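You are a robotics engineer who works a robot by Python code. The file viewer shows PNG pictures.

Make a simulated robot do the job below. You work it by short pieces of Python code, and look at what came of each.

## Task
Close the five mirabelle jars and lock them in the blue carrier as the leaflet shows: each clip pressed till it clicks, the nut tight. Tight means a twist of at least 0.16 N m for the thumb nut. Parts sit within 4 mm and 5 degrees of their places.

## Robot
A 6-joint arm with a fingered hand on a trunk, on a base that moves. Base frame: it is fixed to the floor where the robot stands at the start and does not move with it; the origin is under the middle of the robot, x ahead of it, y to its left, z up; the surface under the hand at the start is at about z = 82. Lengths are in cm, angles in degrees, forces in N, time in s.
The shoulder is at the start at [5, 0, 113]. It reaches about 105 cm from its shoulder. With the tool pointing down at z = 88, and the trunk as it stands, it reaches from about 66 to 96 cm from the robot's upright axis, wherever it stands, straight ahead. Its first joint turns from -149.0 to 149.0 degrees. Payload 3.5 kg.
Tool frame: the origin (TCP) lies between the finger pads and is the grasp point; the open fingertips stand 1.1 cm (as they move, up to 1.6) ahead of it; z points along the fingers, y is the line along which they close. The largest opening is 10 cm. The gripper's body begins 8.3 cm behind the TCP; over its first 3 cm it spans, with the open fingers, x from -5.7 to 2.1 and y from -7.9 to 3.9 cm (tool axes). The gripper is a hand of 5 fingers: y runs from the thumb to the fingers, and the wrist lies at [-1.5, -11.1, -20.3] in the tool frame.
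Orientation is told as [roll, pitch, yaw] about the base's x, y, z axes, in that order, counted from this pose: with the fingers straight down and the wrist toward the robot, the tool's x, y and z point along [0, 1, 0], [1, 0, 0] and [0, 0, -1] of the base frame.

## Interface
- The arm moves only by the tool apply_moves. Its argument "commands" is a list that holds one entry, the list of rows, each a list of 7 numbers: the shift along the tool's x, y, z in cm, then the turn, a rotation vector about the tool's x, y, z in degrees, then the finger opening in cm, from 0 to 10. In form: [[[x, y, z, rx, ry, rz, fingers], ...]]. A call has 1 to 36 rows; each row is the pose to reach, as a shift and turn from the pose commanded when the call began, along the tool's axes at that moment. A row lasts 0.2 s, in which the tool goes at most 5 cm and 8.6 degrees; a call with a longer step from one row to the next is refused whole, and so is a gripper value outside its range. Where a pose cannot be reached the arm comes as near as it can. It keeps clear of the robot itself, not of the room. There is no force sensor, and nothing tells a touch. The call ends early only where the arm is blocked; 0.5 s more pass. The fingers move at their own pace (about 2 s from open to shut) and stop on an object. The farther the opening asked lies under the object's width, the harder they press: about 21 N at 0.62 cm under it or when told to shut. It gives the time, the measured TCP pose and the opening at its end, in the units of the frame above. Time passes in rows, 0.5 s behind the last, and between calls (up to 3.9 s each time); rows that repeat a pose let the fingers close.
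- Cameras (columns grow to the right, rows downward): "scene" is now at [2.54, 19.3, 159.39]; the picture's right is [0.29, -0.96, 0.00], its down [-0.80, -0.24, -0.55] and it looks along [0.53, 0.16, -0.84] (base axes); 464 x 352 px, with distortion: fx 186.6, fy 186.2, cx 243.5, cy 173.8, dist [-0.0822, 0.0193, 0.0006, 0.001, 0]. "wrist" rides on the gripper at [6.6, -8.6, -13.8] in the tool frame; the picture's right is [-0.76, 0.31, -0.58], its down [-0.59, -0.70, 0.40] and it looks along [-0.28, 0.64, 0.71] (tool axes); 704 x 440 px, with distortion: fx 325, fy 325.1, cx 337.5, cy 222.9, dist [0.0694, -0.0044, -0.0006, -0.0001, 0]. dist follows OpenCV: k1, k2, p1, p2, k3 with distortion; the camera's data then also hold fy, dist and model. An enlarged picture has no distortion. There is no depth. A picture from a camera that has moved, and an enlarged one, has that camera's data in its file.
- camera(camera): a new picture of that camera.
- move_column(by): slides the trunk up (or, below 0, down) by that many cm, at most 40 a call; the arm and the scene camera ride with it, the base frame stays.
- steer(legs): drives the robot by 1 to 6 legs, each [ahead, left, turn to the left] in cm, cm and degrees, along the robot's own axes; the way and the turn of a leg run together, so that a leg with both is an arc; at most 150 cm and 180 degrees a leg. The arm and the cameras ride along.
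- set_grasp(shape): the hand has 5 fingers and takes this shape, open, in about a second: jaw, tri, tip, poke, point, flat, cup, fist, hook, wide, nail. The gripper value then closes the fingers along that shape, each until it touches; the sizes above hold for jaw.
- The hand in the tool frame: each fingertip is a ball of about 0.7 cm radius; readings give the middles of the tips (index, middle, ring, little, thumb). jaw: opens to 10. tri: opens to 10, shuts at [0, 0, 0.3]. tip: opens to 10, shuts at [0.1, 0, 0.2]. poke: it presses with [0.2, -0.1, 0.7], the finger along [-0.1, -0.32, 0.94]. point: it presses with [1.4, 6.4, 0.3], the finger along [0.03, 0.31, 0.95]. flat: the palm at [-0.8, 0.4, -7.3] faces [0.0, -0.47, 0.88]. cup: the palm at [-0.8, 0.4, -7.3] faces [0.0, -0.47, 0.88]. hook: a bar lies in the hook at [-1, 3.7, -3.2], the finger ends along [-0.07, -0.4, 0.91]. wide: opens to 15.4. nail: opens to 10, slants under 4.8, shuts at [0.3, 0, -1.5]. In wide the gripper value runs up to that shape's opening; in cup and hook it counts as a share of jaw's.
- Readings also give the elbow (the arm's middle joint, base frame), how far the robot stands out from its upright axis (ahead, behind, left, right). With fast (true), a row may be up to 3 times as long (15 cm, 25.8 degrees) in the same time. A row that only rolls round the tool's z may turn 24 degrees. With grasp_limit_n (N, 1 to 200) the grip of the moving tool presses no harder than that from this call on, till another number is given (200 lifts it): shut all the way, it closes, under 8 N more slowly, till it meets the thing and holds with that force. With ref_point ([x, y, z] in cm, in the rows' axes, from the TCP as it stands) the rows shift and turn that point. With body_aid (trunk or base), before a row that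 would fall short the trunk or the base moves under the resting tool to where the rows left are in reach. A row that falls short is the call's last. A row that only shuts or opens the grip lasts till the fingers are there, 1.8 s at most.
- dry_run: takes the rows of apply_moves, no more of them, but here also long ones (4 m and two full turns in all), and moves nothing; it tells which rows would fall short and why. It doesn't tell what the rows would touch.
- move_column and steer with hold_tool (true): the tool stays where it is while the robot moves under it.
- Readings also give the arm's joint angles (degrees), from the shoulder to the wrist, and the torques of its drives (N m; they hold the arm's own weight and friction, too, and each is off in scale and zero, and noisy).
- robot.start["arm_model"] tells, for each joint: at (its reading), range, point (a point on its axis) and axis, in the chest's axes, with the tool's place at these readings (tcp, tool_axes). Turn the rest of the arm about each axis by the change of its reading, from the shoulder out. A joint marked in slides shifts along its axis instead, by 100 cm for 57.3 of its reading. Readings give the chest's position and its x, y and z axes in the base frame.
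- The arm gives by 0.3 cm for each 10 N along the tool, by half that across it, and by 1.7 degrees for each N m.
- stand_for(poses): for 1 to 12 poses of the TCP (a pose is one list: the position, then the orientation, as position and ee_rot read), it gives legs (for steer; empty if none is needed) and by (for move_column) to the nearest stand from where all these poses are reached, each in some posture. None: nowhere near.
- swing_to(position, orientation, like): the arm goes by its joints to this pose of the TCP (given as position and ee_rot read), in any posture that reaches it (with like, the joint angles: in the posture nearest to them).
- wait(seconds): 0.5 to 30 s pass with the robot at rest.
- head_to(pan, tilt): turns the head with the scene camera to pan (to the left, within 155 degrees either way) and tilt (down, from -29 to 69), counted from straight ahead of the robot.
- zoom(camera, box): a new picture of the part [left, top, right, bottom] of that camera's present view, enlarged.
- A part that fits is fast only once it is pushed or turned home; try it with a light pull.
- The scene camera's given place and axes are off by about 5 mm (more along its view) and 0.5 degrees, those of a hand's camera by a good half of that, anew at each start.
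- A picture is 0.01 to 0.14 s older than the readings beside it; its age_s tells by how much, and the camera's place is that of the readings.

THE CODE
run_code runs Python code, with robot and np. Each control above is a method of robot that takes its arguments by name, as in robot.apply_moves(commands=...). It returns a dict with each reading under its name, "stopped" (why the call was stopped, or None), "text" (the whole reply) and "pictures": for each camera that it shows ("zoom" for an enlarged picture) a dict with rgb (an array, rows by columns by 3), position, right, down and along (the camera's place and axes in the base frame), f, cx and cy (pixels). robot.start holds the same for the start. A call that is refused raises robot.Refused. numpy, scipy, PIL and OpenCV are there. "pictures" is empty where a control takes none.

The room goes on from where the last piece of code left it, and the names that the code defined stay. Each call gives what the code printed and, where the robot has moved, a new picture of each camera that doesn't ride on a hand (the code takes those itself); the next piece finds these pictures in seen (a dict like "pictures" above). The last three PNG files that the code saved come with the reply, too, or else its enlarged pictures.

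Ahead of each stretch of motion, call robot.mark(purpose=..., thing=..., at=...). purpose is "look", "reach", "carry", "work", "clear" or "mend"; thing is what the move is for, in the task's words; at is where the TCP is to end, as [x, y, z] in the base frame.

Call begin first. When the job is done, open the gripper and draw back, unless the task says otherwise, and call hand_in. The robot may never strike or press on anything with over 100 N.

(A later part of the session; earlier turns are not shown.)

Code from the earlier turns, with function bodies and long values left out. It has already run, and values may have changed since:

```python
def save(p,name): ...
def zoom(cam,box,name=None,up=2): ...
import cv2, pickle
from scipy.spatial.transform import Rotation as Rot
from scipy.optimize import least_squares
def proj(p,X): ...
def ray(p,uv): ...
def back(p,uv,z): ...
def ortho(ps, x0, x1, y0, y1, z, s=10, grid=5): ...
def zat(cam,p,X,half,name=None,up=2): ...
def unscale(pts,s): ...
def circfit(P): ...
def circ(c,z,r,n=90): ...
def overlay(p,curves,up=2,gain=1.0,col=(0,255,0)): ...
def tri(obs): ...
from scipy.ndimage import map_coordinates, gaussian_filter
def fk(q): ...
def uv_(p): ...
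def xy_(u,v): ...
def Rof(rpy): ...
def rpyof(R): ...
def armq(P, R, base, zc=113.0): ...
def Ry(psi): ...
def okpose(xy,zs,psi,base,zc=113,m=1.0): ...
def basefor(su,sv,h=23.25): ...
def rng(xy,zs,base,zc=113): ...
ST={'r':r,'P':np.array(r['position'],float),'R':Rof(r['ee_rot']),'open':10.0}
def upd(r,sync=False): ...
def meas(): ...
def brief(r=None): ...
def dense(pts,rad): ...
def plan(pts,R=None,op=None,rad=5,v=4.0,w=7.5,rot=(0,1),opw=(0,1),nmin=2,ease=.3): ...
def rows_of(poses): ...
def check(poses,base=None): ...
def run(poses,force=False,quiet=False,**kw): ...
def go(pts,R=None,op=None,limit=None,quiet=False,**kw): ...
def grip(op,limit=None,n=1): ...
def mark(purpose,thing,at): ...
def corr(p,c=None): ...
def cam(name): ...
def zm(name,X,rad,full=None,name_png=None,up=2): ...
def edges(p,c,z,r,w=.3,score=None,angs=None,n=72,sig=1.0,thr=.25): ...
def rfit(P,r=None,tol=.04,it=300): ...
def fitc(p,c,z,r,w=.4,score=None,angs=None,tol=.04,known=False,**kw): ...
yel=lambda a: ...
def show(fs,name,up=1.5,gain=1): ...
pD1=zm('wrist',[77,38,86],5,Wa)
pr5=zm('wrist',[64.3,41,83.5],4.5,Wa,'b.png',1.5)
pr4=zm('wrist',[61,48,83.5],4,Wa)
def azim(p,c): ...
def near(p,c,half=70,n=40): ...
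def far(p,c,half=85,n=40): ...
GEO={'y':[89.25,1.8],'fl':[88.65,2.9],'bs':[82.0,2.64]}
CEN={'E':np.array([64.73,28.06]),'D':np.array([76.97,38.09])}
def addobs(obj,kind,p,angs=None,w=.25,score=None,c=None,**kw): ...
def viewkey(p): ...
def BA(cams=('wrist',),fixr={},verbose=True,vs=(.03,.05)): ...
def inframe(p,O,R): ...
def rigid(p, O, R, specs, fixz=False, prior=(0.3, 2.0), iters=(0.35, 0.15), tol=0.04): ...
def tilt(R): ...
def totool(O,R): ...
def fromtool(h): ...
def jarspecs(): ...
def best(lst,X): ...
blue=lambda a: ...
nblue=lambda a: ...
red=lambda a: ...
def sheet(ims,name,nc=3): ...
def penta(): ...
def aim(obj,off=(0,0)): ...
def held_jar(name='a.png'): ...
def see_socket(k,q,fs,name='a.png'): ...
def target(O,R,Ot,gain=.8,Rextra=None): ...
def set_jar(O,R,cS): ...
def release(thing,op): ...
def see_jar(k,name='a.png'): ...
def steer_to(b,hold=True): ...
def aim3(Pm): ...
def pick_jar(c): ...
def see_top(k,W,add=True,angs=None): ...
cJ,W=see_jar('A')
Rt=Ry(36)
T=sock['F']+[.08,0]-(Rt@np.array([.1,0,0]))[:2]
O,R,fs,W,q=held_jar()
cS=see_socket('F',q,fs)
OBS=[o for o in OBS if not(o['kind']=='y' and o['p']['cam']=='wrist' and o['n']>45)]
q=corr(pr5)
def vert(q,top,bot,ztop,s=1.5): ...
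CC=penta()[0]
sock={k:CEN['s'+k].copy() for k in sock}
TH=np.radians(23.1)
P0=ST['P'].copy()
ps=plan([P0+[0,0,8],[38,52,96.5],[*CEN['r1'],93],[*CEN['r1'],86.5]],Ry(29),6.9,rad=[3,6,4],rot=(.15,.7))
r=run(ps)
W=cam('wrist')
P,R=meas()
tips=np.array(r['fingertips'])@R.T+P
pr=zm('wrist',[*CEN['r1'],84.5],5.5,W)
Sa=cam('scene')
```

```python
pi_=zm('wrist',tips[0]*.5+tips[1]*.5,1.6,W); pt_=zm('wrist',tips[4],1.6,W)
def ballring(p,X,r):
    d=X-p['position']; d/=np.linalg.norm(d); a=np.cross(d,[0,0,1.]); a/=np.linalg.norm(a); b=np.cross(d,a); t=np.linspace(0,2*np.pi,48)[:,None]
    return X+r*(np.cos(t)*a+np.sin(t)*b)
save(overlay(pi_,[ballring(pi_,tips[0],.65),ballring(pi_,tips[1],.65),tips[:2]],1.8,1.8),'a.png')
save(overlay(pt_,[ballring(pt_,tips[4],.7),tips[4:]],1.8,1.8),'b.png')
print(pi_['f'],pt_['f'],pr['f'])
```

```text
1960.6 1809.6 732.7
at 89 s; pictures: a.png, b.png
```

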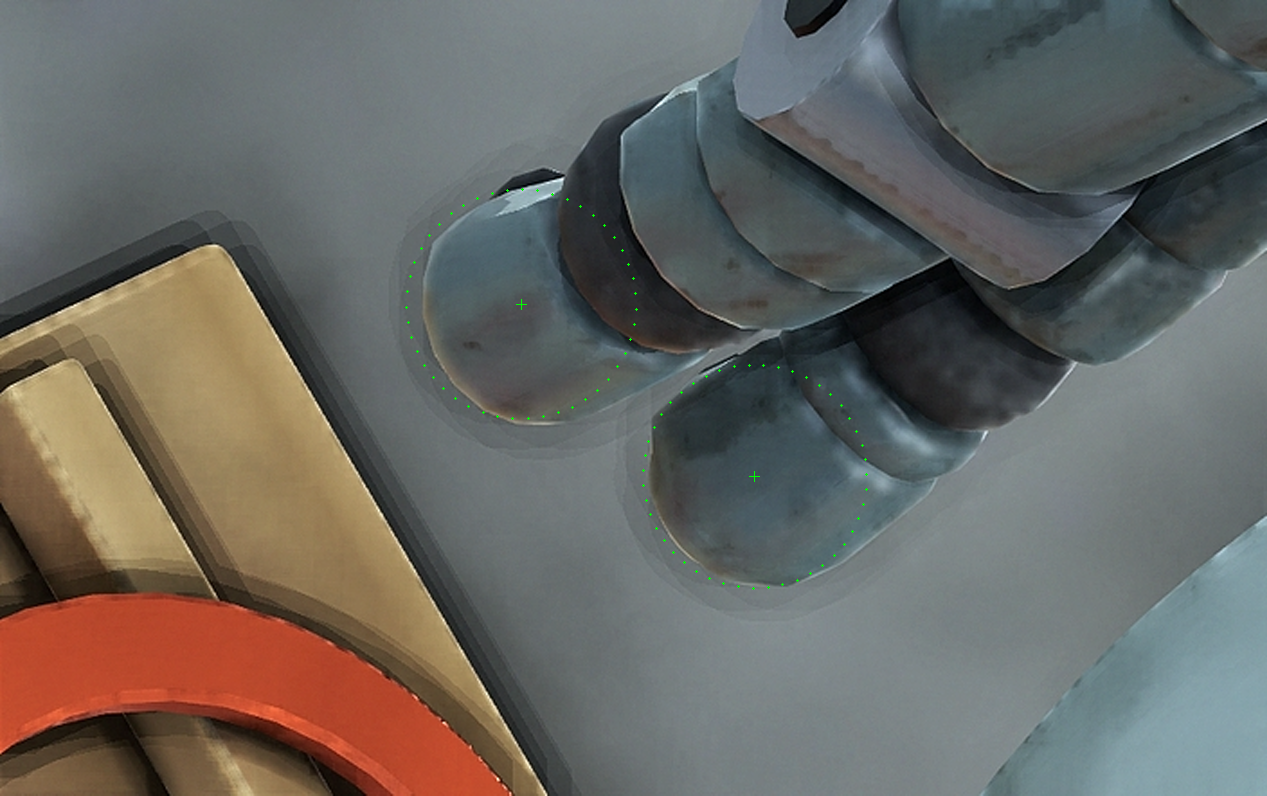

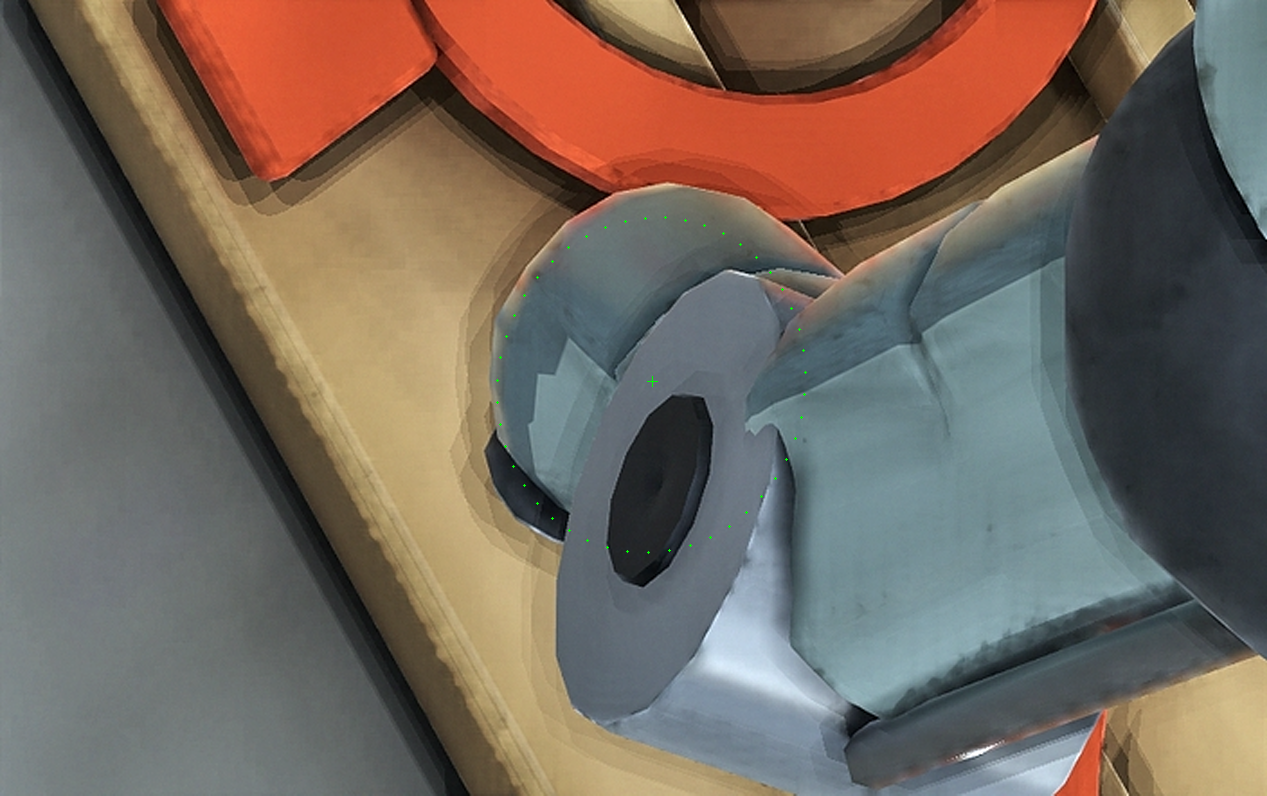

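```python
def fixc(p,uv,z,r,c0):
    X=back(p,uv,z)[:,:2]; s=least_squares(lambda c:(np.linalg.norm(X-c,axis=1)-r)/.02,c0,loss='soft_l1'); return s.x
def tabdir(p,c,z):
    a=np.arange(0,360,.25); out=[]
    for rr in (3.35,3.5,3.65):
        X=np.c_[c[0]+rr*np.cos(np.radians(a)),c[1]+rr*np.sin(np.radians(a)),np.full(len(a),z)]; uv=proj(p,X)
        im=p['rgb'].astype(float); v=np.stack([map_coordinates(im[...,k],[uv[:,1],uv[:,0]],order=1,mode='constant') for k in range(3)],-1)
        m=(v[:,0]>1.7*v[:,1])&(v[:,0]>50)&(abs(a-203)<40)
        if m.sum()>10: out.append(((a[m].min()+a[m].max())/2,a[m].max()-a[m].min()))
    return np.mean(out,0)
def see_ring(k,W=None,name='a.png'):
    W=W or cam('wrist'); c0=CEN[k]; q=zm('wrist',[*c0,84],4.8,W); z,rr=GEO['ro']
    f0=fitc(q,c0,z,rr,.45,red,far(q,c0,105),known=True); f=addobs(k,'ro',q,far(q,c0,105),w=.15,score=red,c=f0['c'])
    c=fixc(q,f['uv'],z,rr,f['c']); td=tabdir(q,c,z-.1); print('ring',c,'tab',td[0]-180-np.degrees(TH),td[1])
    return c,td[0]-180-np.degrees(TH),q
def tipsview(q,c,psi,name,z=83.6,extra=(3.55,3.7),off=(0,0)):
    s=70; im=ortho(q,c[0]-5.5,c[0]+5.5,c[1]-5.5,c[1]+5.5,z,s=s,grid=0); im=np.clip(im*1.5,0,255).astype(np.uint8); R=Ry(psi)
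    for t,rr in (((.9,3.42),.64),((-.87,3.42),.64),((0,-3.7),.8),((.9,4.15),.64),((-.87,4.15),.64),((0,-4.2),.8)):
        X=(R@np.array([t[0]-off[0],t[1]-off[1],0]))[:2]; cv2.circle(im,(int((5.5-X[1])*s),int((5.5-X[0])*s)),int(rr*s),(0,255,0),1)
    save(im,name)
cR,tab,q=see_ring('r1',W); tipsview(q,cR,27,'a.png')
```

```text
r1 ro wrist [52.33 69.11] 2.884 40
ring [52.31 69.1 ] tab -0.22500000000000142 19.916666666666668
at 89 s; pictures: a.png
```

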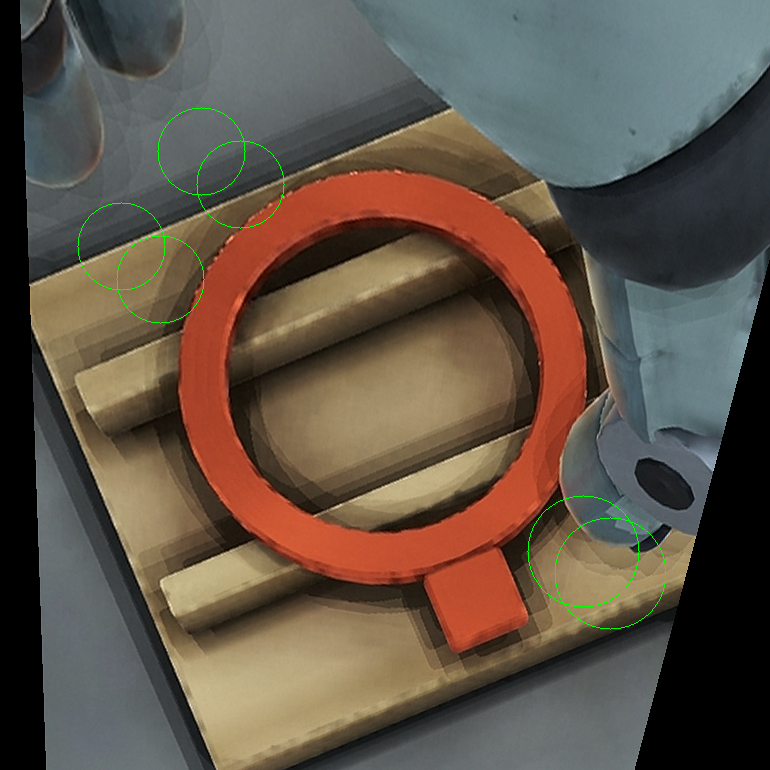

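```python
def pick_ring(c,psi,z=84.0):
    Rt=Ry(psi); Pm=np.r_[c-(Rt@np.array([.05,.1,0]))[:2],z]; Pt=aim3(Pm); mark('reach','rubber ring',Pt)
    ps=plan([Pt+[0,0,1.3],Pt],Rt,v=1.0,rad=.5,rot=(0,.5)); r=run(ps)
    return r
pick_ring(cR,27.5)
r=grip(0.0,limit=5); print(r['fingertips'])
W=cam('wrist'); q=zm('wrist',[*cR,84],5.2,W); save(overlay(q,[circ(cR,*GEO['ro'])],2,1.4),'a.png')
Sa=cam('scene'); zm('scene',[*CEN['r1'],85],7,Sa,'c.png',2);
```

```text
t 90.4 pos [52.13, 68.95, 84.06] rot [0.0, 0.0, 50.5] open 7.02 | cmd [52.36 69.03 84.07] [ 0.   0.  50.6] | stop None q [-24.2, 83.6, 0.0, 16.3, 20.1, -51.3, -34.4] tq [-0.23, 21.19, 0.35, -4.14, 0.44, 0.77, -0.15] zc 112.79
t 92.2 pos [52.12, 68.96, 84.11] rot [0.0, 0.0, 50.5] open 5.0 | cmd [52.36 69.03 84.07] [ 0.   0.  50.6] | stop None q [-24.2, 83.6, 0.0, 16.3, 20.0, -51.3, -34.3] tq [0.29, 21.05, -0.17, -3.23, 0.36, 0.55, -0.08] zc 112.79
[[0.87, 3.08, 0.41], [-0.72, 3.1, 0.41], [-2.35, -1.81, -4.77], [-3.27, -1.82, -5.57], [-0.01, -3.59, 0.3]]
at 92 s; pictures: scene, a.png, c.png
```

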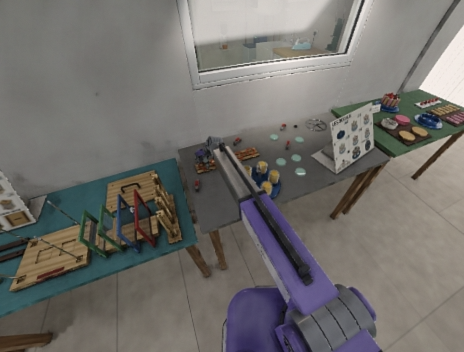

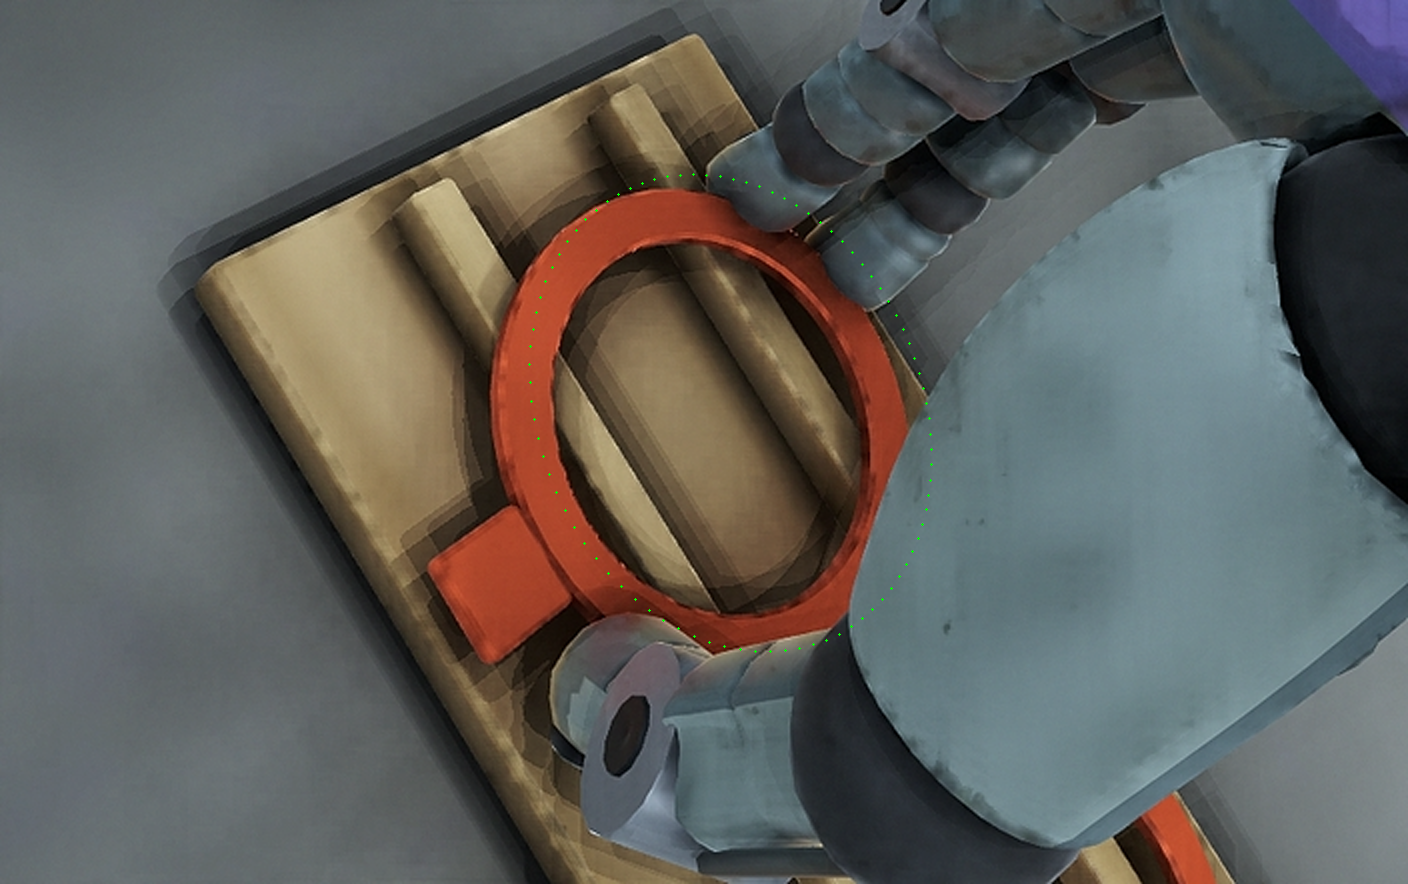

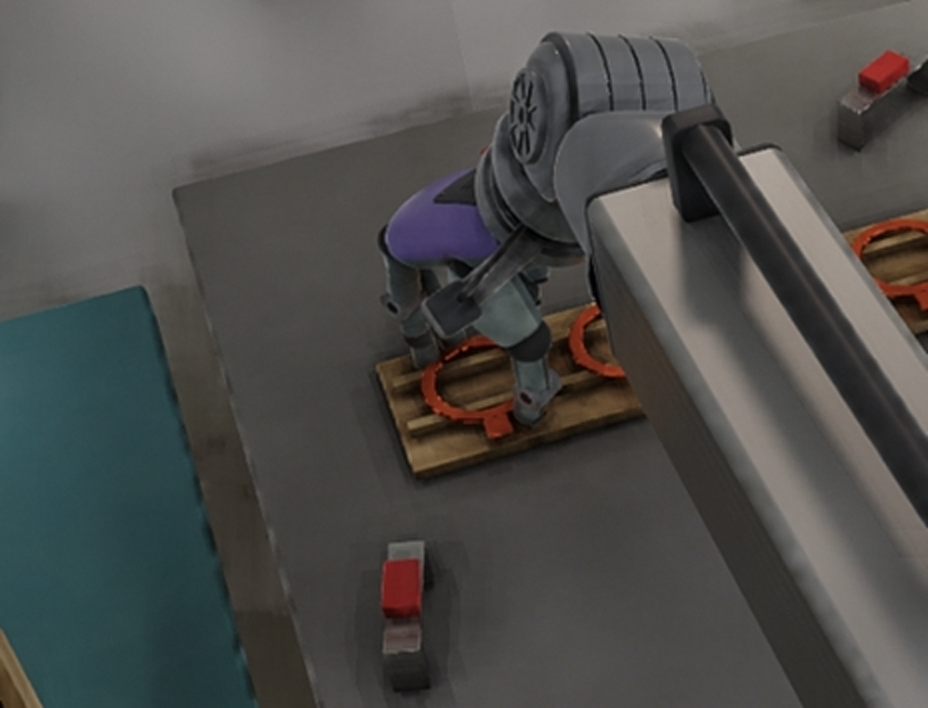

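```python
RI=2.25
nred=lambda a:-red(a)
def ringspecs():
    return [(0,2.9,red,lambda q:azim(q,(0,0))+np.r_[np.linspace(-150,-88,24),np.linspace(165,200,8)]),(0,RI,nred,lambda q:near(q,(0,0),85)),(-.25,RI,nred,lambda q:far(q,(0,0),70)),(-.25,2.9,red,lambda q:azim(q,(0,0))+np.linspace(-80,0,24))]
# geometry of the ring from the hover picture, where it lay flat
z=GEO['ro'][0]; qq=corr(pr)
uv=edges(qq,cR,z,2.25,.2,nred,near(qq,cR,85)); print('inner r',np.median(np.linalg.norm(back(qq,uv,z)[:,:2]-cR,axis=1)))
RI=float(np.median(np.linalg.norm(back(qq,uv,z)[:,:2]-cR,axis=1)))
for nm,rr,sc,an in (('far inner',RI,nred,far(qq,cR,50)),('near outer',2.9,red,azim(qq,cR)+np.linspace(-60,0,20))):
    uv=edges(qq,cR,z-.25,rr,.25,sc,an); zs=np.arange(z-.6,z,.005); e=[np.median(abs(np.linalg.norm(back(qq,uv,zz)[:,:2]-cR,axis=1)-rr)) for zz in zs]; print(nm,zs[np.argmin(e)]-z,min(e))
mark('carry','rubber ring',[*CEN.get('tF',sock['F']),90.3])
r=go([ST['P']+[0,0,2.5]],v=.8); print(r['fingertips'])
W=cam('wrist'); P,R=meas(); q=zm('wrist',P,4.8,W)
O,Rr,fs,e=rigid(q,P+R@np.array([.15,-.2,.3]),np.eye(3),ringspecs(),prior=(.2,5),iters=(.35,.2,.1)); print(O,tilt(Rr),e,[len(f['uv']) for f in fs],totool(O,Rr)[0]); show(fs,'a.png',2,1.4);
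```

```text
inner r 2.207032230327603
far inner -0.11000000000043997 0.008934523524805726
near outer -0.08000000000046725 0.010284657811655329
t 93.5 pos [52.25, 68.91, 86.6] rot [0.0, 0.0, 50.5] open 4.99 | cmd [52.36 69.03 86.57] [ 0.   0.  50.6] | stop None q [-24.2, 85.5, 0.0, 16.2, 19.6, -53.1, -33.6] tq [0.67, 21.16, -0.2, -2.53, 0.5, 0.62, -0.14] zc 112.79
[[0.87, 3.08, 0.41], [-0.72, 3.1, 0.41], [-2.35, -1.94, -5.3], [-3.2, -1.68, -5.97], [-0.01, -3.59, 0.3]]
[51.99 68.95 86.34] [-2.74 -0.04] 0.9962087712420729 [18, 40, 40, 23] [ 0.22 -0.14  0.26]
at 94 s; pictures: scene, a.png
```

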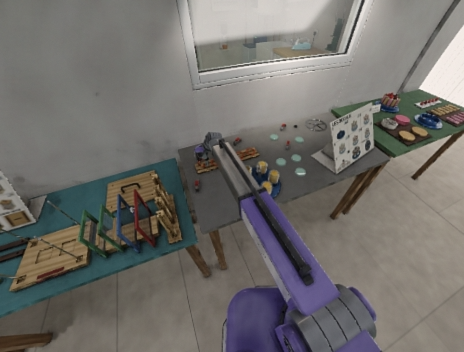

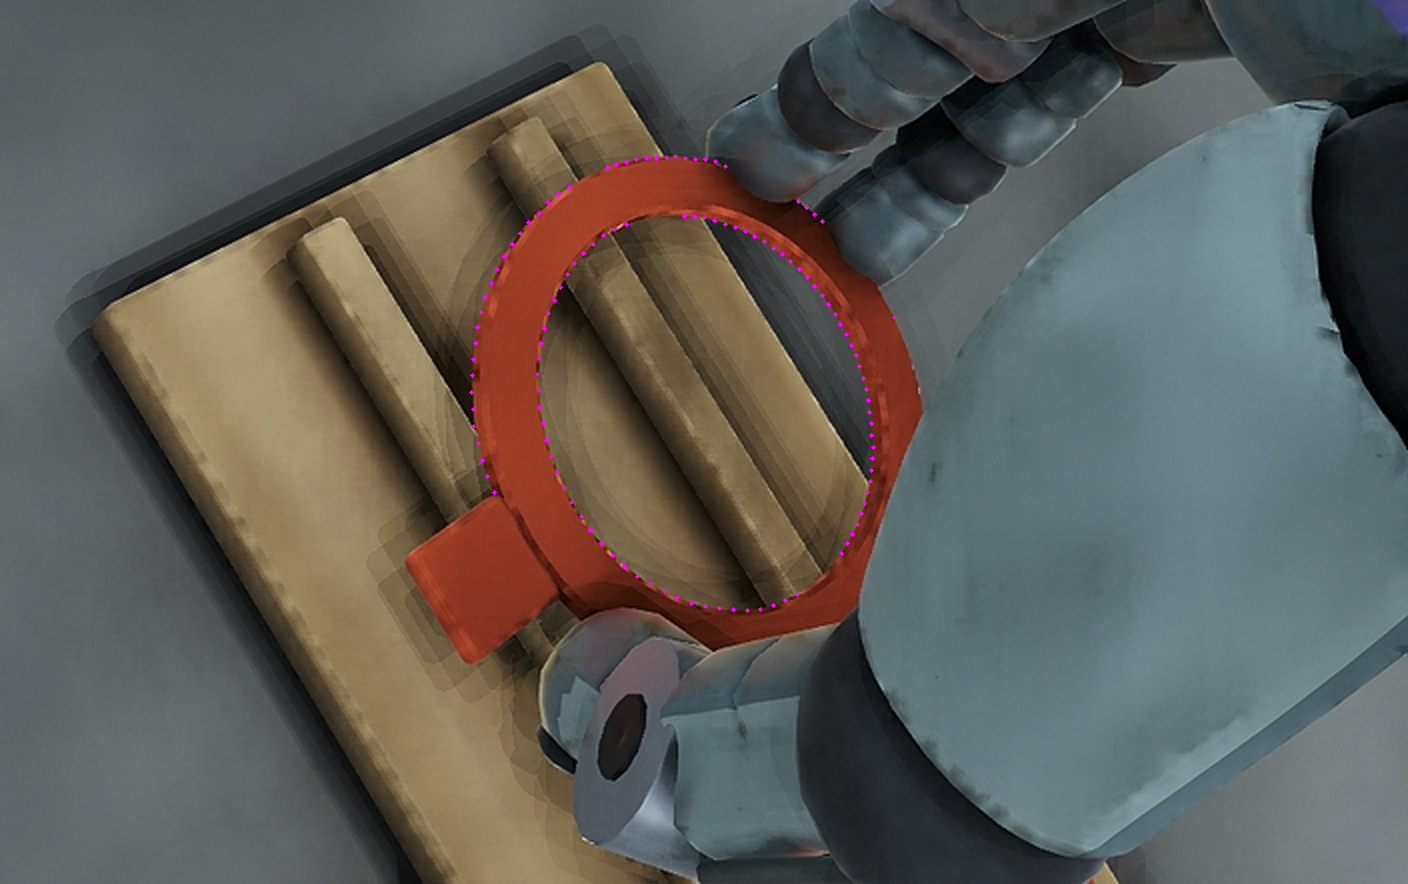

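```python
def ringspecs():
    return [(0,2.9,red,lambda q:azim(q,(0,0))+np.r_[np.linspace(-150,-88,24),np.linspace(165,200,8)]),(0,RI,nred,lambda q:near(q,(0,0),85)),(-.11,RI,nred,lambda q:far(q,(0,0),70)),(-.085,2.9,red,lambda q:azim(q,(0,0))+np.linspace(-80,-5,24))]
O_,R_,fs,e=rigid(qq,[*cR,z],np.eye(3),ringspecs(),prior=(.2,5),iters=(.2,.1)); print('flat check',O_,tilt(R_),e)
def held_ring(W=None,name='a.png'):
    W=W or cam('wrist'); P,R=meas(); q=zm('wrist',P+[0,0,-.8],4.8,W)
    O,Rr,fs,e=rigid(q,P+R@np.array([.15,-.1,.3]),np.eye(3),ringspecs(),prior=(.2,5),iters=(.35,.2,.1))
    td=tabdir(inframe(q,O,Rr),(0,0),-.05); tab=td[0]-180-np.degrees(TH)
    print('ring',O,'tilt',tilt(Rr),'err',round(e,2),[len(f['uv']) for f in fs],'in tool',totool(O,Rr)[0],'tab',round(tab,1),round(td[1],1))
    return O,Rr,tab,fs,q,W
O,Rr,tab,fs,q,W=held_ring(W)
for k in ('F','R','BR'): see_top(k,Sa)
CEN['tF']=OBS[-3]['c']; print(CEN['tF'])
Rx=Rot.from_euler('z',-tab,degrees=True).as_matrix()
Pt,Rt=target(O,Rr,[*CEN['tF'],92.0],Rextra=Rx); P0=ST['P'].copy()
ps=plan([P0+[0,0,6],[40,48,98.8],[Pt[0],Pt[1],98.8],Pt],Rt,rad=[4,6,2.5],rot=(.05,.5),v=3.8); print(check(ps)); r=run(ps)
O,Rr,tab,fs,q,W=held_ring(); show(fs,'a.png',2,1.3)
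Sa=cam('scene'); sq=zm('scene',[*CEN['tF'],91],5,Sa,'b.png',2.5);
```

```text
flat check [52.31 69.09 83.79] [ 0.03 -0.16] 0.5154480730541864
ring [51.95 68.95 86.31] tilt [-1.27  0.21] err 0.37 [23, 40, 40, 24] in tool [ 0.25 -0.16  0.29] tab -0.6 19.8
tF y2 scene [32.32 34.29] 1.787 32
tR y2 scene [40.   29.86] 1.763 32
tBR y2 scene [46.74 35.6 ] 1.775 32
[32.32 34.29]
(np.True_, array([ 50.8 , -75.91,  19.  , -60.45]), array([ 76.75, -53.6 ,  31.66, -32.69]))
t 98.4 pos [32.45, 34.28, 92.23] rot [0.8, 0.3, 51.5] open 5.03 | cmd [32.73 34.37 92.25] [ 0.89  0.52 51.25] | stop None q [4.2, 89.6, 0.0, 1.3, 32.0, -70.6, -61.0] tq [0.16, 13.86, -0.35, -0.44, 0.8, 0.36, -0.15] zc 113.11
ring [32.44 34.1  91.94] tilt [ 0.32 -0.11] err 0.38 [23, 40, 40, 24] in tool [-0.11 -0.14  0.29] tab 1.6 19.4
at 98 s; pictures: scene, a.png, b.png
```

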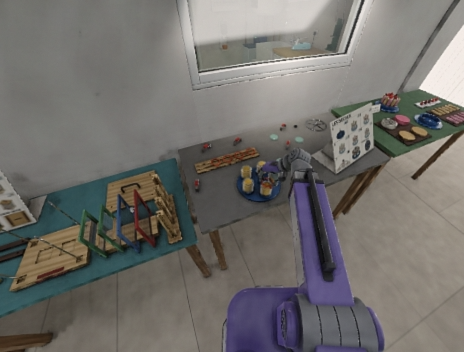

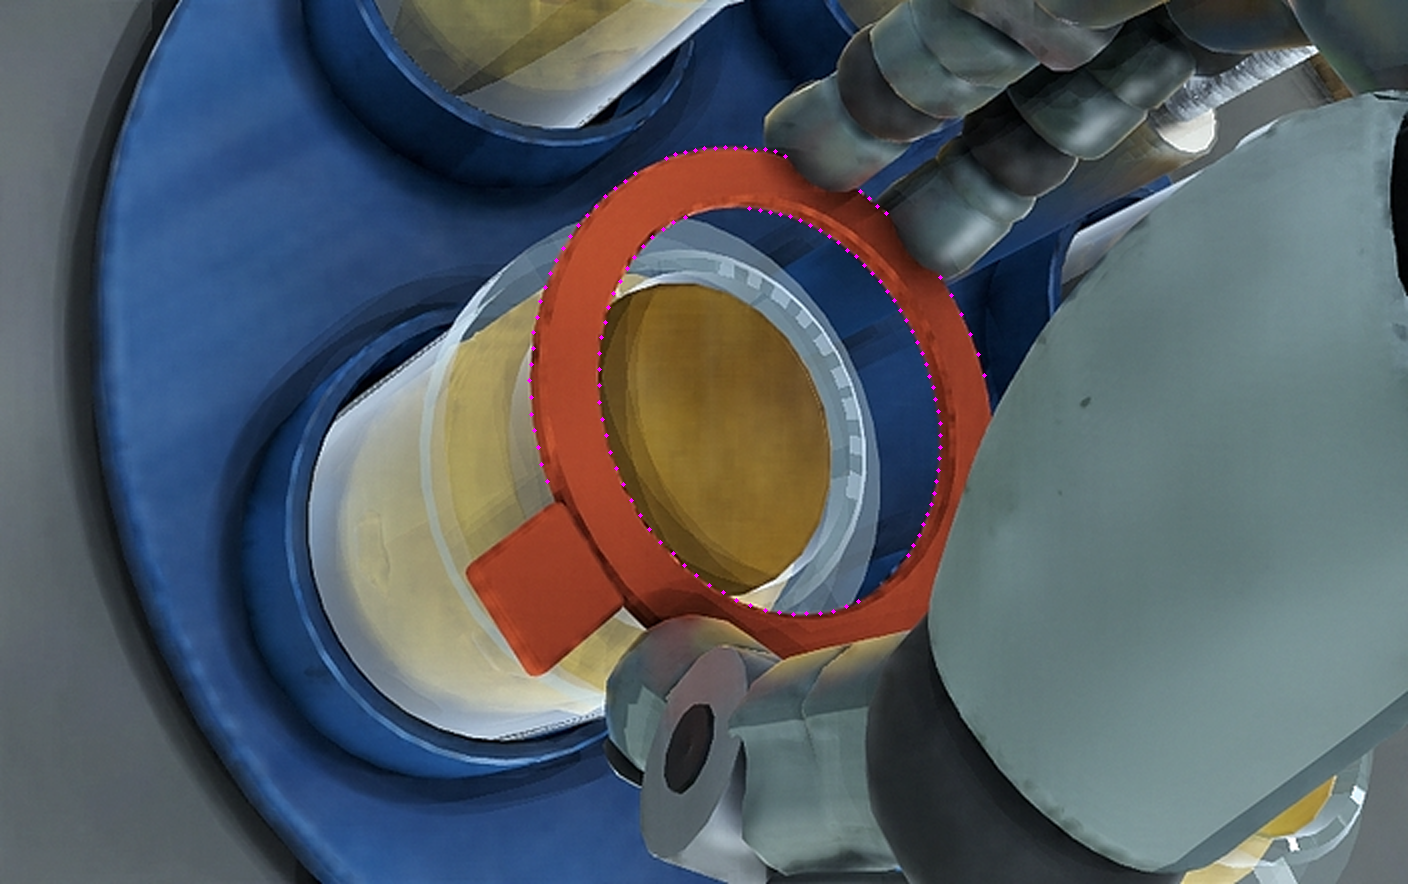

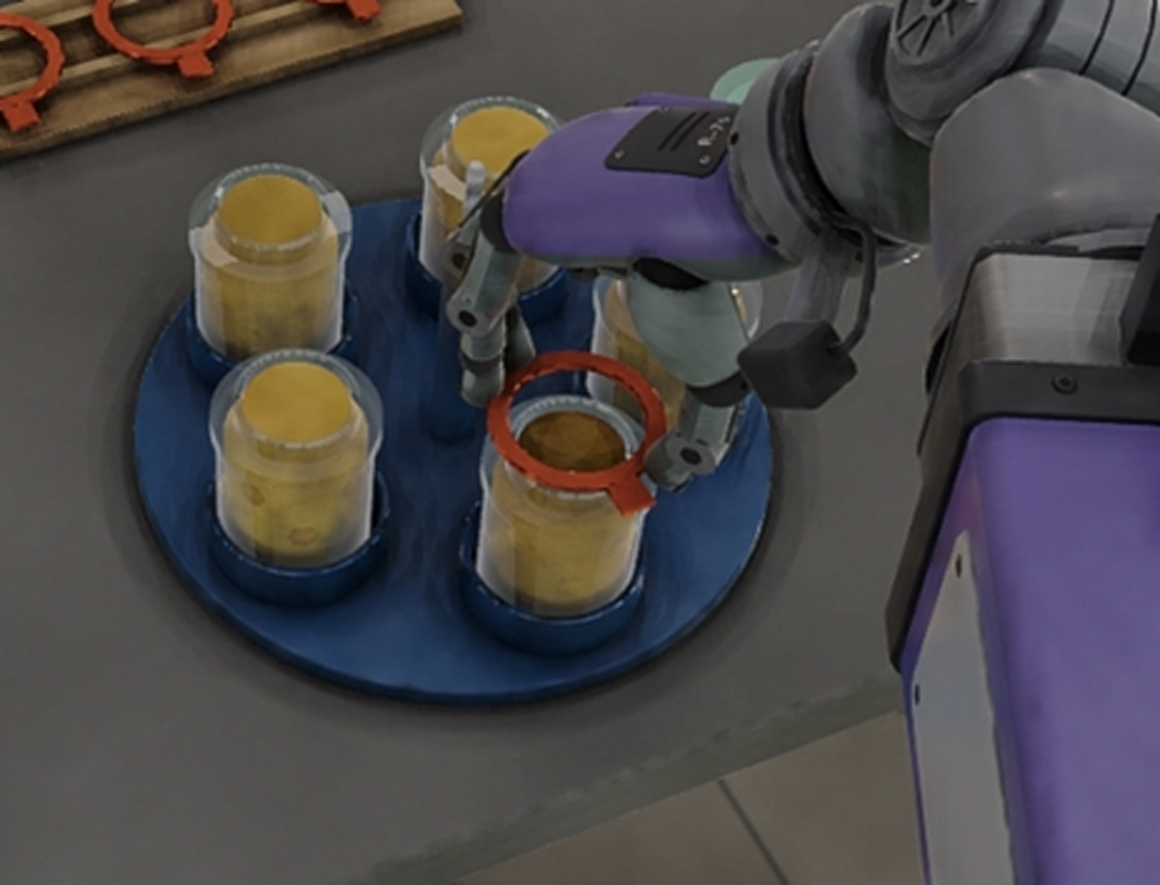

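```python
print(ST['r']['fingertips'])
GEO['fl2']=[GEO['fl'][0]+GEO['y2'][0]-GEO['y'][0],GEO['fl'][1]]
def jar_under(q,k):
    c0=CEN['t'+k]; az=azim(q,c0)
    f0=fitc(q,c0,*GEO['y2'],.4,yel,az+180+np.linspace(-50,70,40),known=True); c=fixc(q,f0['uv'],*GEO['y2'],c0)
    print('jar top',c,'free fit',f0['c'],round(f0['r'],3),f0['n'],'was',c0); return c,f0
cJ,f0=jar_under(q,'F')
zf=GEO['fl2'][0]
save(overlay(q,[circ(cJ,*GEO['y2']),circ(cJ,zf,2.895),circ(cJ,zf+.9,2.1)],2.0,1.3),'a.png')
qq=corr(pD1); c=CEN['D']; f=[o for o in OBS if o['obj']=='D' and o['kind']=='y' and o['p']['f']==pD1['f']][0]; c=fixc(qq,f['uv'],*GEO['y'],c); zf0=GEO['fl'][0]
save(overlay(qq,[circ(c,zf0,2.895),circ(c,zf0+.8,2.1),circ(c,zf0,2.1)],2.0,1.2),'b.png')
qq=[o['p'] for o in OBS if o['obj']=='tBL' and o['p']['cam']=='wrist'][0]; f=[o for o in OBS if o['obj']=='tBL' and o['p']['cam']=='wrist'][0]; qq=corr(qq); c=fixc(qq,f['uv'],*GEO['y2'],CEN['tBL'])
save(overlay(qq,[circ(c,zf,2.895),circ(c,zf+.8,2.1),circ(c,zf,2.1)],2.0,1.5),'c.png')
```

```text
[[0.87, 3.08, 0.41], [-0.72, 3.1, 0.41], [-2.24, -1.93, -5.42], [-3.2, -1.68, -6.04], [-0.12, -3.38, 0.22]]
jar top [32.41 34.14] free fit [32.41 34.14] 1.813 40 was [32.32 34.29]
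at 98 s; pictures: a.png, b.png, c.png
```

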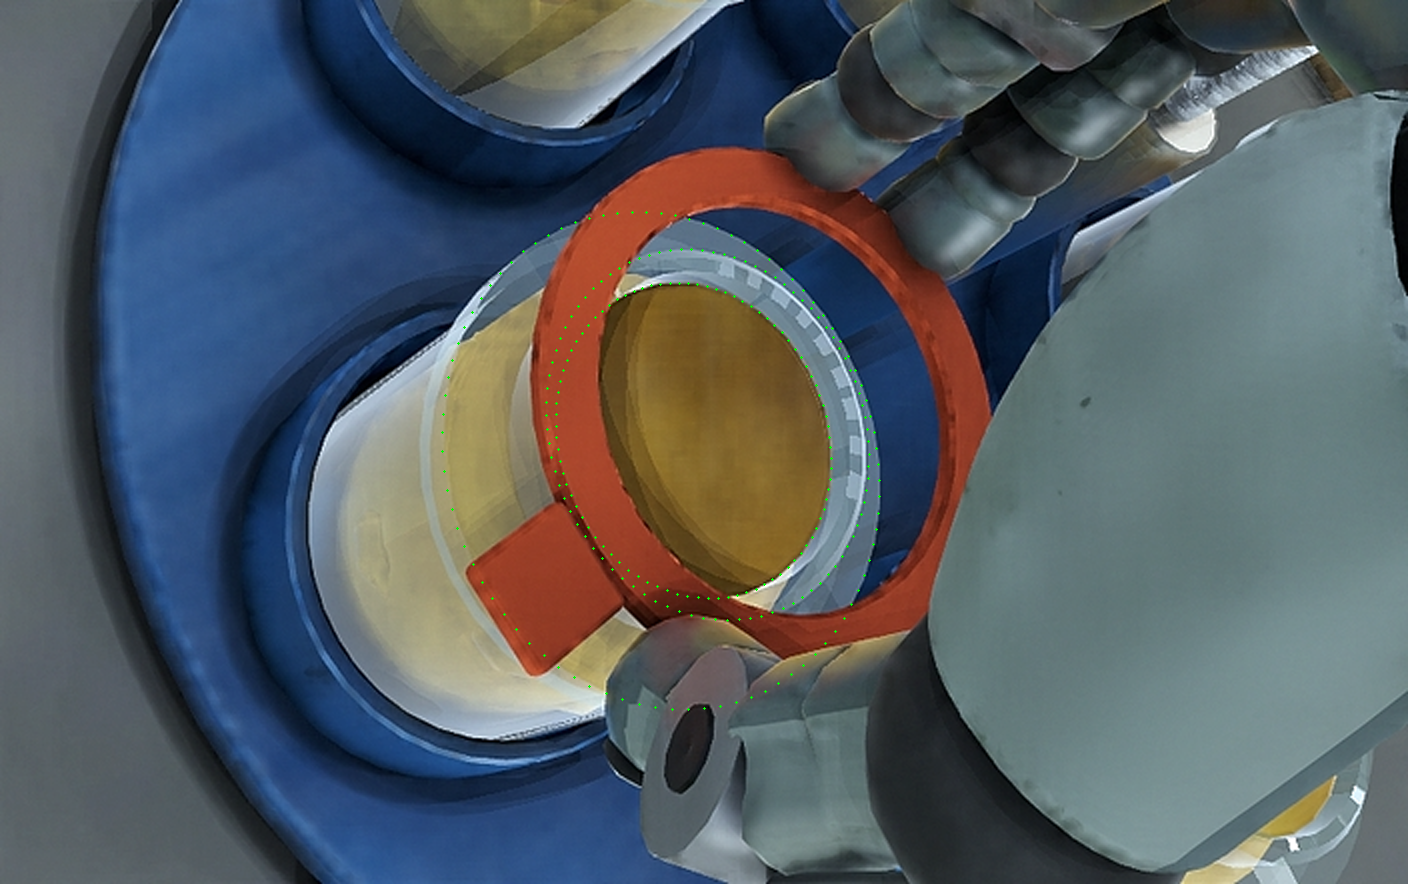

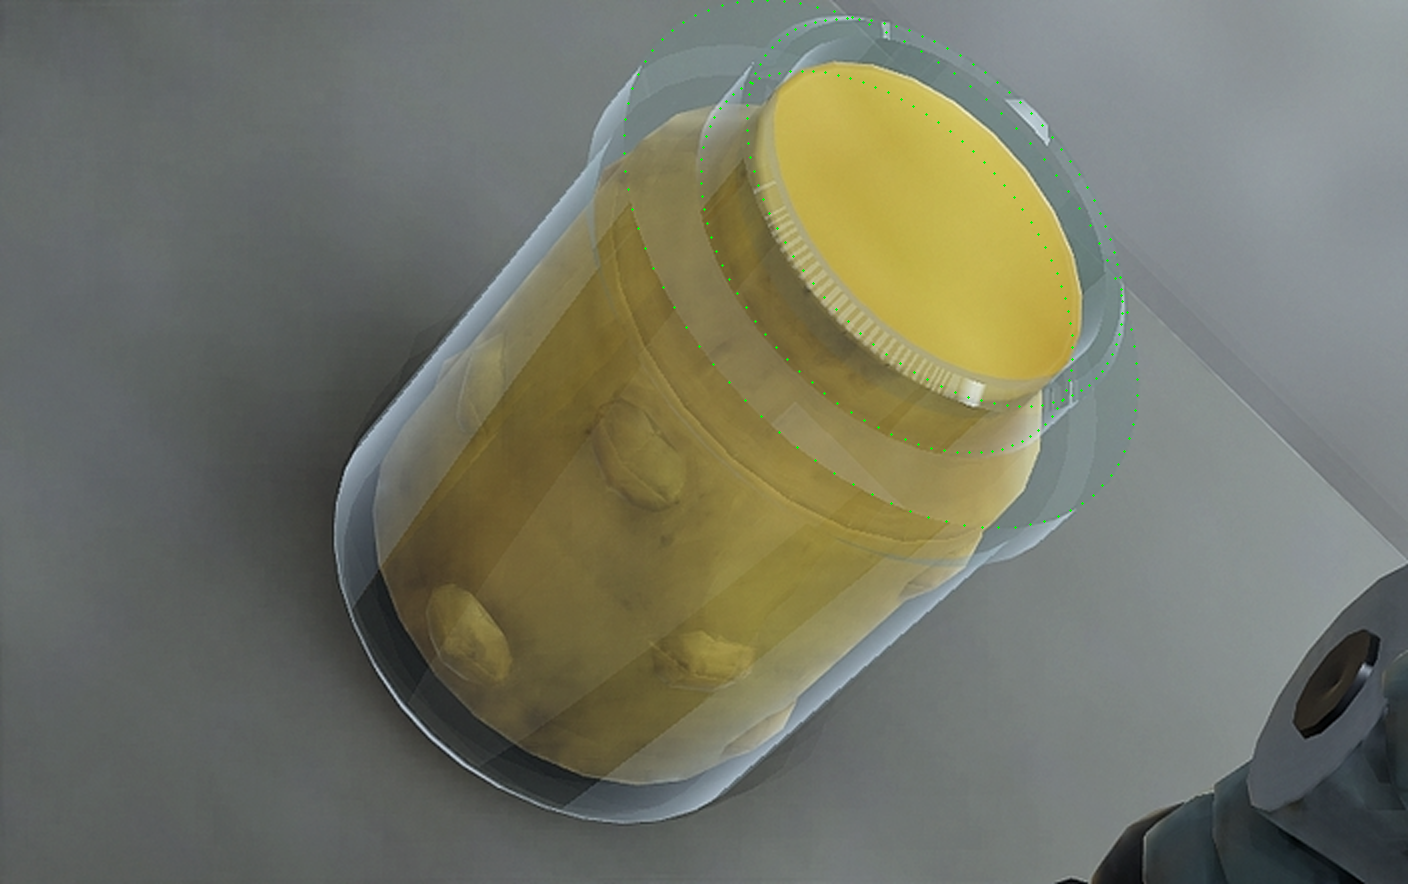

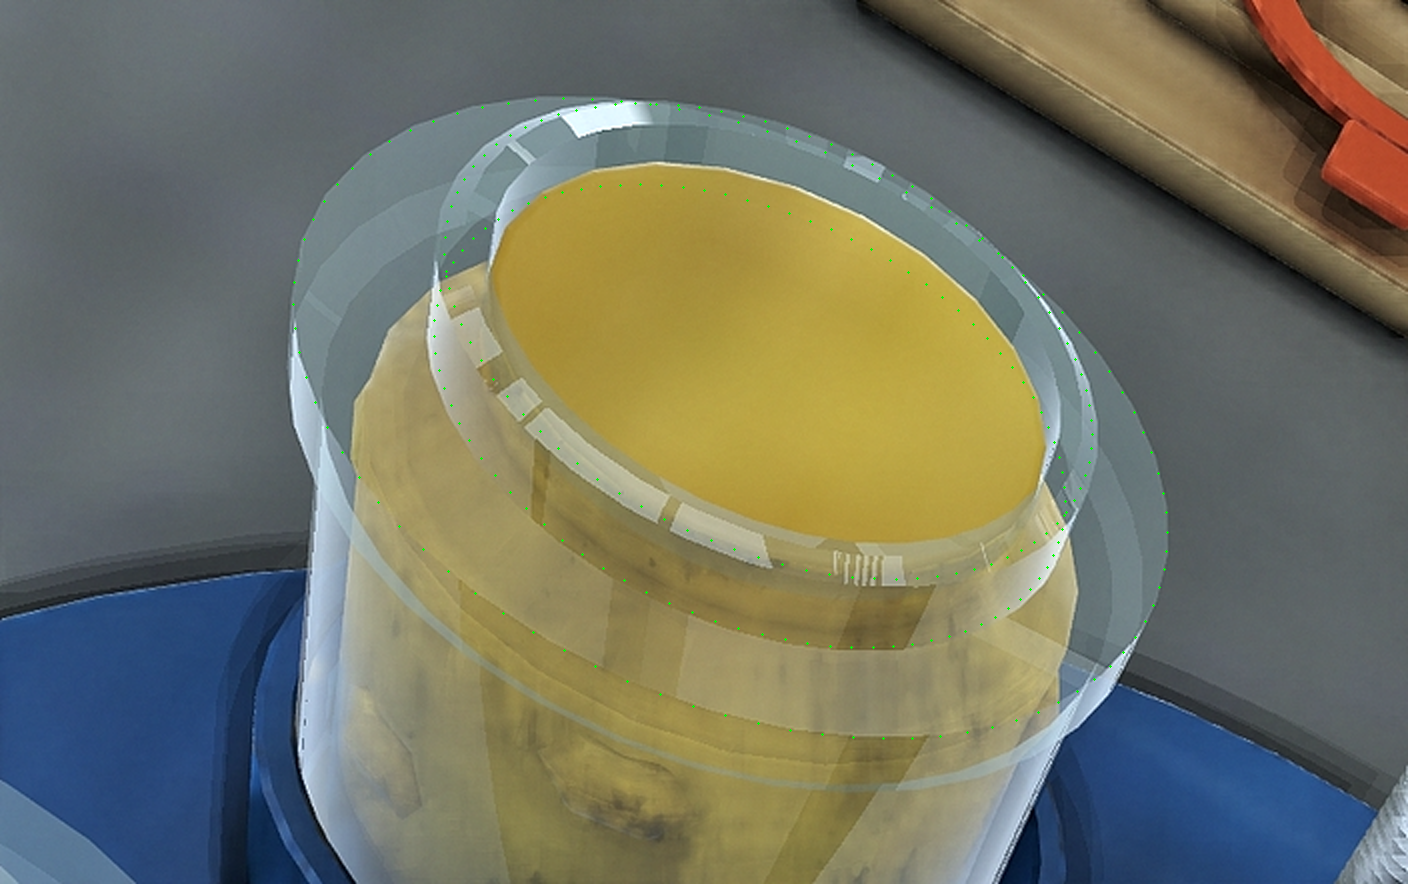

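```python
def set_ring(O,Rr,tab,cJ):
    Rx=Rot.from_euler('z',-tab,degrees=True).as_matrix()
    Pt,Rt=target(O,Rr,[*cJ,GEO['fl2'][0]+.24],Rextra=Rx); mark('carry','rubber ring',Pt)
    return go([Pt+[0,0,1.4],Pt],Rt,rad=.2,v=.6,rot=(0,.3))
set_ring(O,Rr,tab,cJ)
O,Rr,tab,fs,q,W=held_ring(); cJ2,f0=jar_under(q,'F'); show(fs+[f0],'a.png',2,1.3);
```

```text
t 99.9 pos [32.55, 34.24, 90.3] rot [0.6, 0.2, 49.8] open 5.03 | cmd [32.71 34.41 90.27] [ 0.64  0.43 49.64] | stop None q [4.0, 87.3, 0.0, 1.1, 32.0, -67.4, -60.9] tq [0.34, 12.88, -0.02, -0.79, 0.41, 0.37, -0.12] zc 113.11
ring [32.28 34.36 90.11] tilt [-0.34  0.16] err 0.34 [23, 40, 38, 24] in tool [ 0.28 -0.08  0.19] tab -1.4 19.2
jar top [32.42 34.35] free fit [32.39 34.34] 1.841 40 was [32.32 34.29]
at 100 s; pictures: scene, a.png
```

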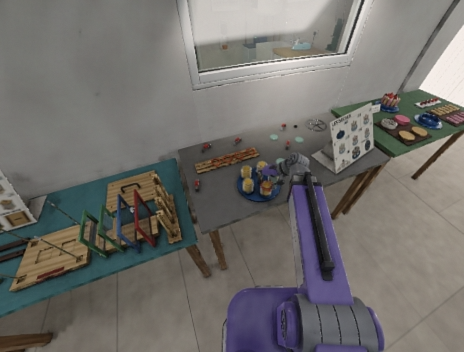

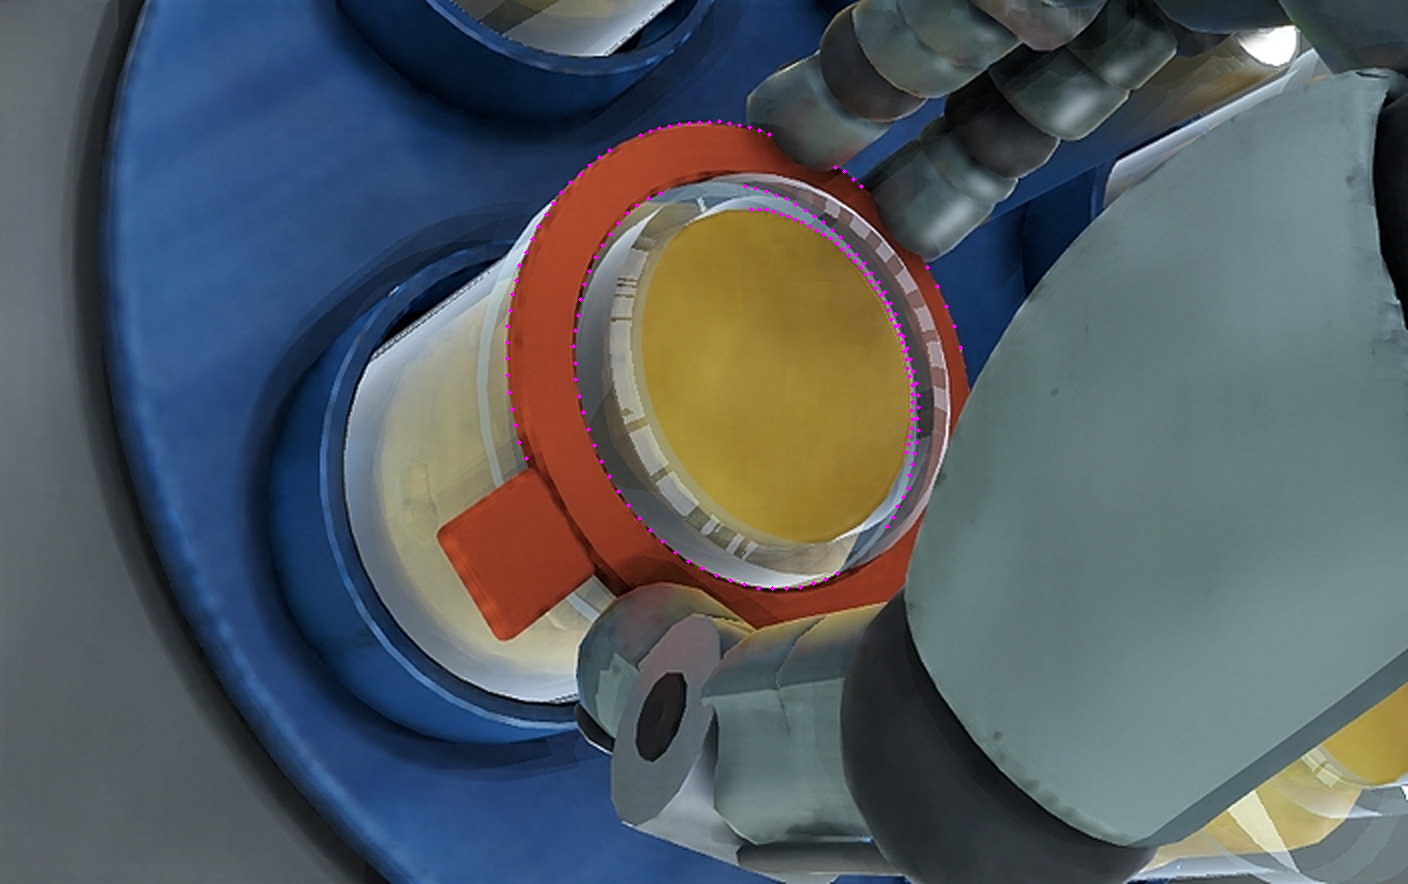

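```python
def camR(p): r_=p['raw']; return Rot.from_matrix(np.c_[r_['right'],r_['down'],r_['along']]).as_matrix()
seenv={}
for o in OBS+[dict(p=q),dict(p=f0['p'])]:
    p=o['p']
    if p['cam']=='wrist' and 'tcp' in p: seenv[viewkey(p)]=p
A=[];B=[]
for p in seenv.values():
    P,R=p['tcp']; A.append(R.T@(p['raw']['position']-P)); B.append(R.T@camR(p)); print(P,A[-1],np.degrees(Rot.from_matrix(B[0].T@B[-1]).as_rotvec()))
CT=np.median(A,0); CR=Rot.from_matrix(np.array(B)).mean().as_matrix(); print(CT)
for i in range(3):
    w=cam('wrist'); print(w['raw']['position'],w['age_s'])
```

```text
[64.73 28.09 94.14] [  6.69  -8.72 -13.93] [0. 0. 0.]
[ 70.4   24.05 114.15] [  6.72  -8.68 -13.96] [ 0.22 -0.12 -0.07]
[46.71 35.43 92.72] [  6.72  -8.74 -13.87] [ 0.29 -0.25 -0.14]
[77.01 38.18 92.22] [  6.81  -8.75 -13.78] [ 0.31 -0.04  0.03]
[70.27 60.24 92.25] [  6.58  -8.69 -13.84] [ 0.29 -0.03 -0.32]
[36.82 57.48 94.21] [  6.6   -8.59 -13.71] [ 0.15 -0.08 -0.05]
[37.18 57.69 94.27] [  6.58  -8.85 -13.8 ] [ 0.21 -0.22 -0.03]
[39.97 29.68 92.27] [  6.54  -8.63 -13.81] [ 0.15 -0.13 -0.16]
[25.11 57.91 92.21] [  6.89  -8.71 -13.77] [ 0.23 -0.1  -0.21]
[32.39 34.18 92.2 ] [  6.66  -8.67 -13.77] [ 0.18 -0.15 -0.04]
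[52.1  69.04 86.43] [  6.69  -8.49 -13.75] [ 0.06 -0.05 -0.01]
[32.55 34.24 90.3 ] [  6.68  -8.58 -13.89] [ 0.26 -0.15 -0.17]
[  6.68  -8.69 -13.8 ]
[ 22.05  31.94 104.29] 0.092
[ 22.05  31.94 104.29] 0.092
[ 22.05  31.94 104.29] 0.092
at 100 s; pictures: none, as the robot has not moved
```

```python
def cam(name):
    p=robot.camera(camera=name)['pictures'][name]; p['cam']=name; p=corr(p)
    if name=='wrist':
        R=camR(p)@CR.T; P=p['raw']['position']-R@CT; P1,R1=np.array(ST['r']['position'],float),Rof(ST['r']['ee_rot'])
        ST['set']=(ST['r']['t'],P*.7+P1*.3,Rot.from_matrix(np.array([R,R1])).mean().as_matrix())
    p['tcp']=meas(); return p
def meas():
    if ST.get('set') and ST['set'][0]==ST['r']['t']: return ST['set'][1].copy(),ST['set'][2]
    return np.array(ST['r']['position'],float),Rof(ST['r']['ee_rot'])
release('rubber ring',6.8)
def to_ring(k,psi,via):
    mark('reach','rubber ring',[*CEN[k],84.1]); P0=ST['P'].copy()
    ps=plan([P0+[0,0,via[0]]]+via[1]+[[*CEN[k],91],[*CEN[k],86.3]],Ry(psi),6.9,rad=[3]+[6]*len(via[1])+[3.5],rot=(.2,.8)); print(check(ps),len(ps)); run(ps)
    cR,tab,q=see_ring(k); tipsview(q,cR,psi+tab,'a.png'); return cR,tab
cR,tab=to_ring('r2',27.5,(8.5,[[40,48,98.5]]))
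Sa=cam('scene'); zm('scene',[*CC,89],12,Sa,'b.png',2);
```

```text
t 101.6 pos [32.68, 34.26, 90.23] rot [0.6, 0.1, 49.8] open 6.85 | cmd [32.71 34.41 90.27] [ 0.64  0.43 49.64] | stop None q [4.0, 87.2, 0.0, 1.1, 32.0, -67.3, -61.0] tq [0.29, 14.2, -0.18, -2.19, 0.64, 0.31, -0.11] zc 113.11
(np.True_, array([ 50.41, -73.89,  22.32, -59.95]), array([ 76.85, -54.77,  31.45, -39.1 ])) 17
t 106.0 pos [55.01, 62.14, 86.39] rot [0.0, 0.2, 50.6] open 6.85 | cmd [55.08 62.13 86.3 ] [ 0.   0.  50.6] | stop None q [-18.7, 85.3, 0.0, 16.2, 22.8, -55.0, -39.9] tq [0.19, 21.44, -0.03, -3.12, 0.5, 0.58, -0.14] zc 113.03
r2 ro wrist [54.91 62.09] 2.882 40
ring [54.89 62.08] tab 0.02499999999999858 19.916666666666668
at 106 s; pictures: scene, a.png, b.png
```

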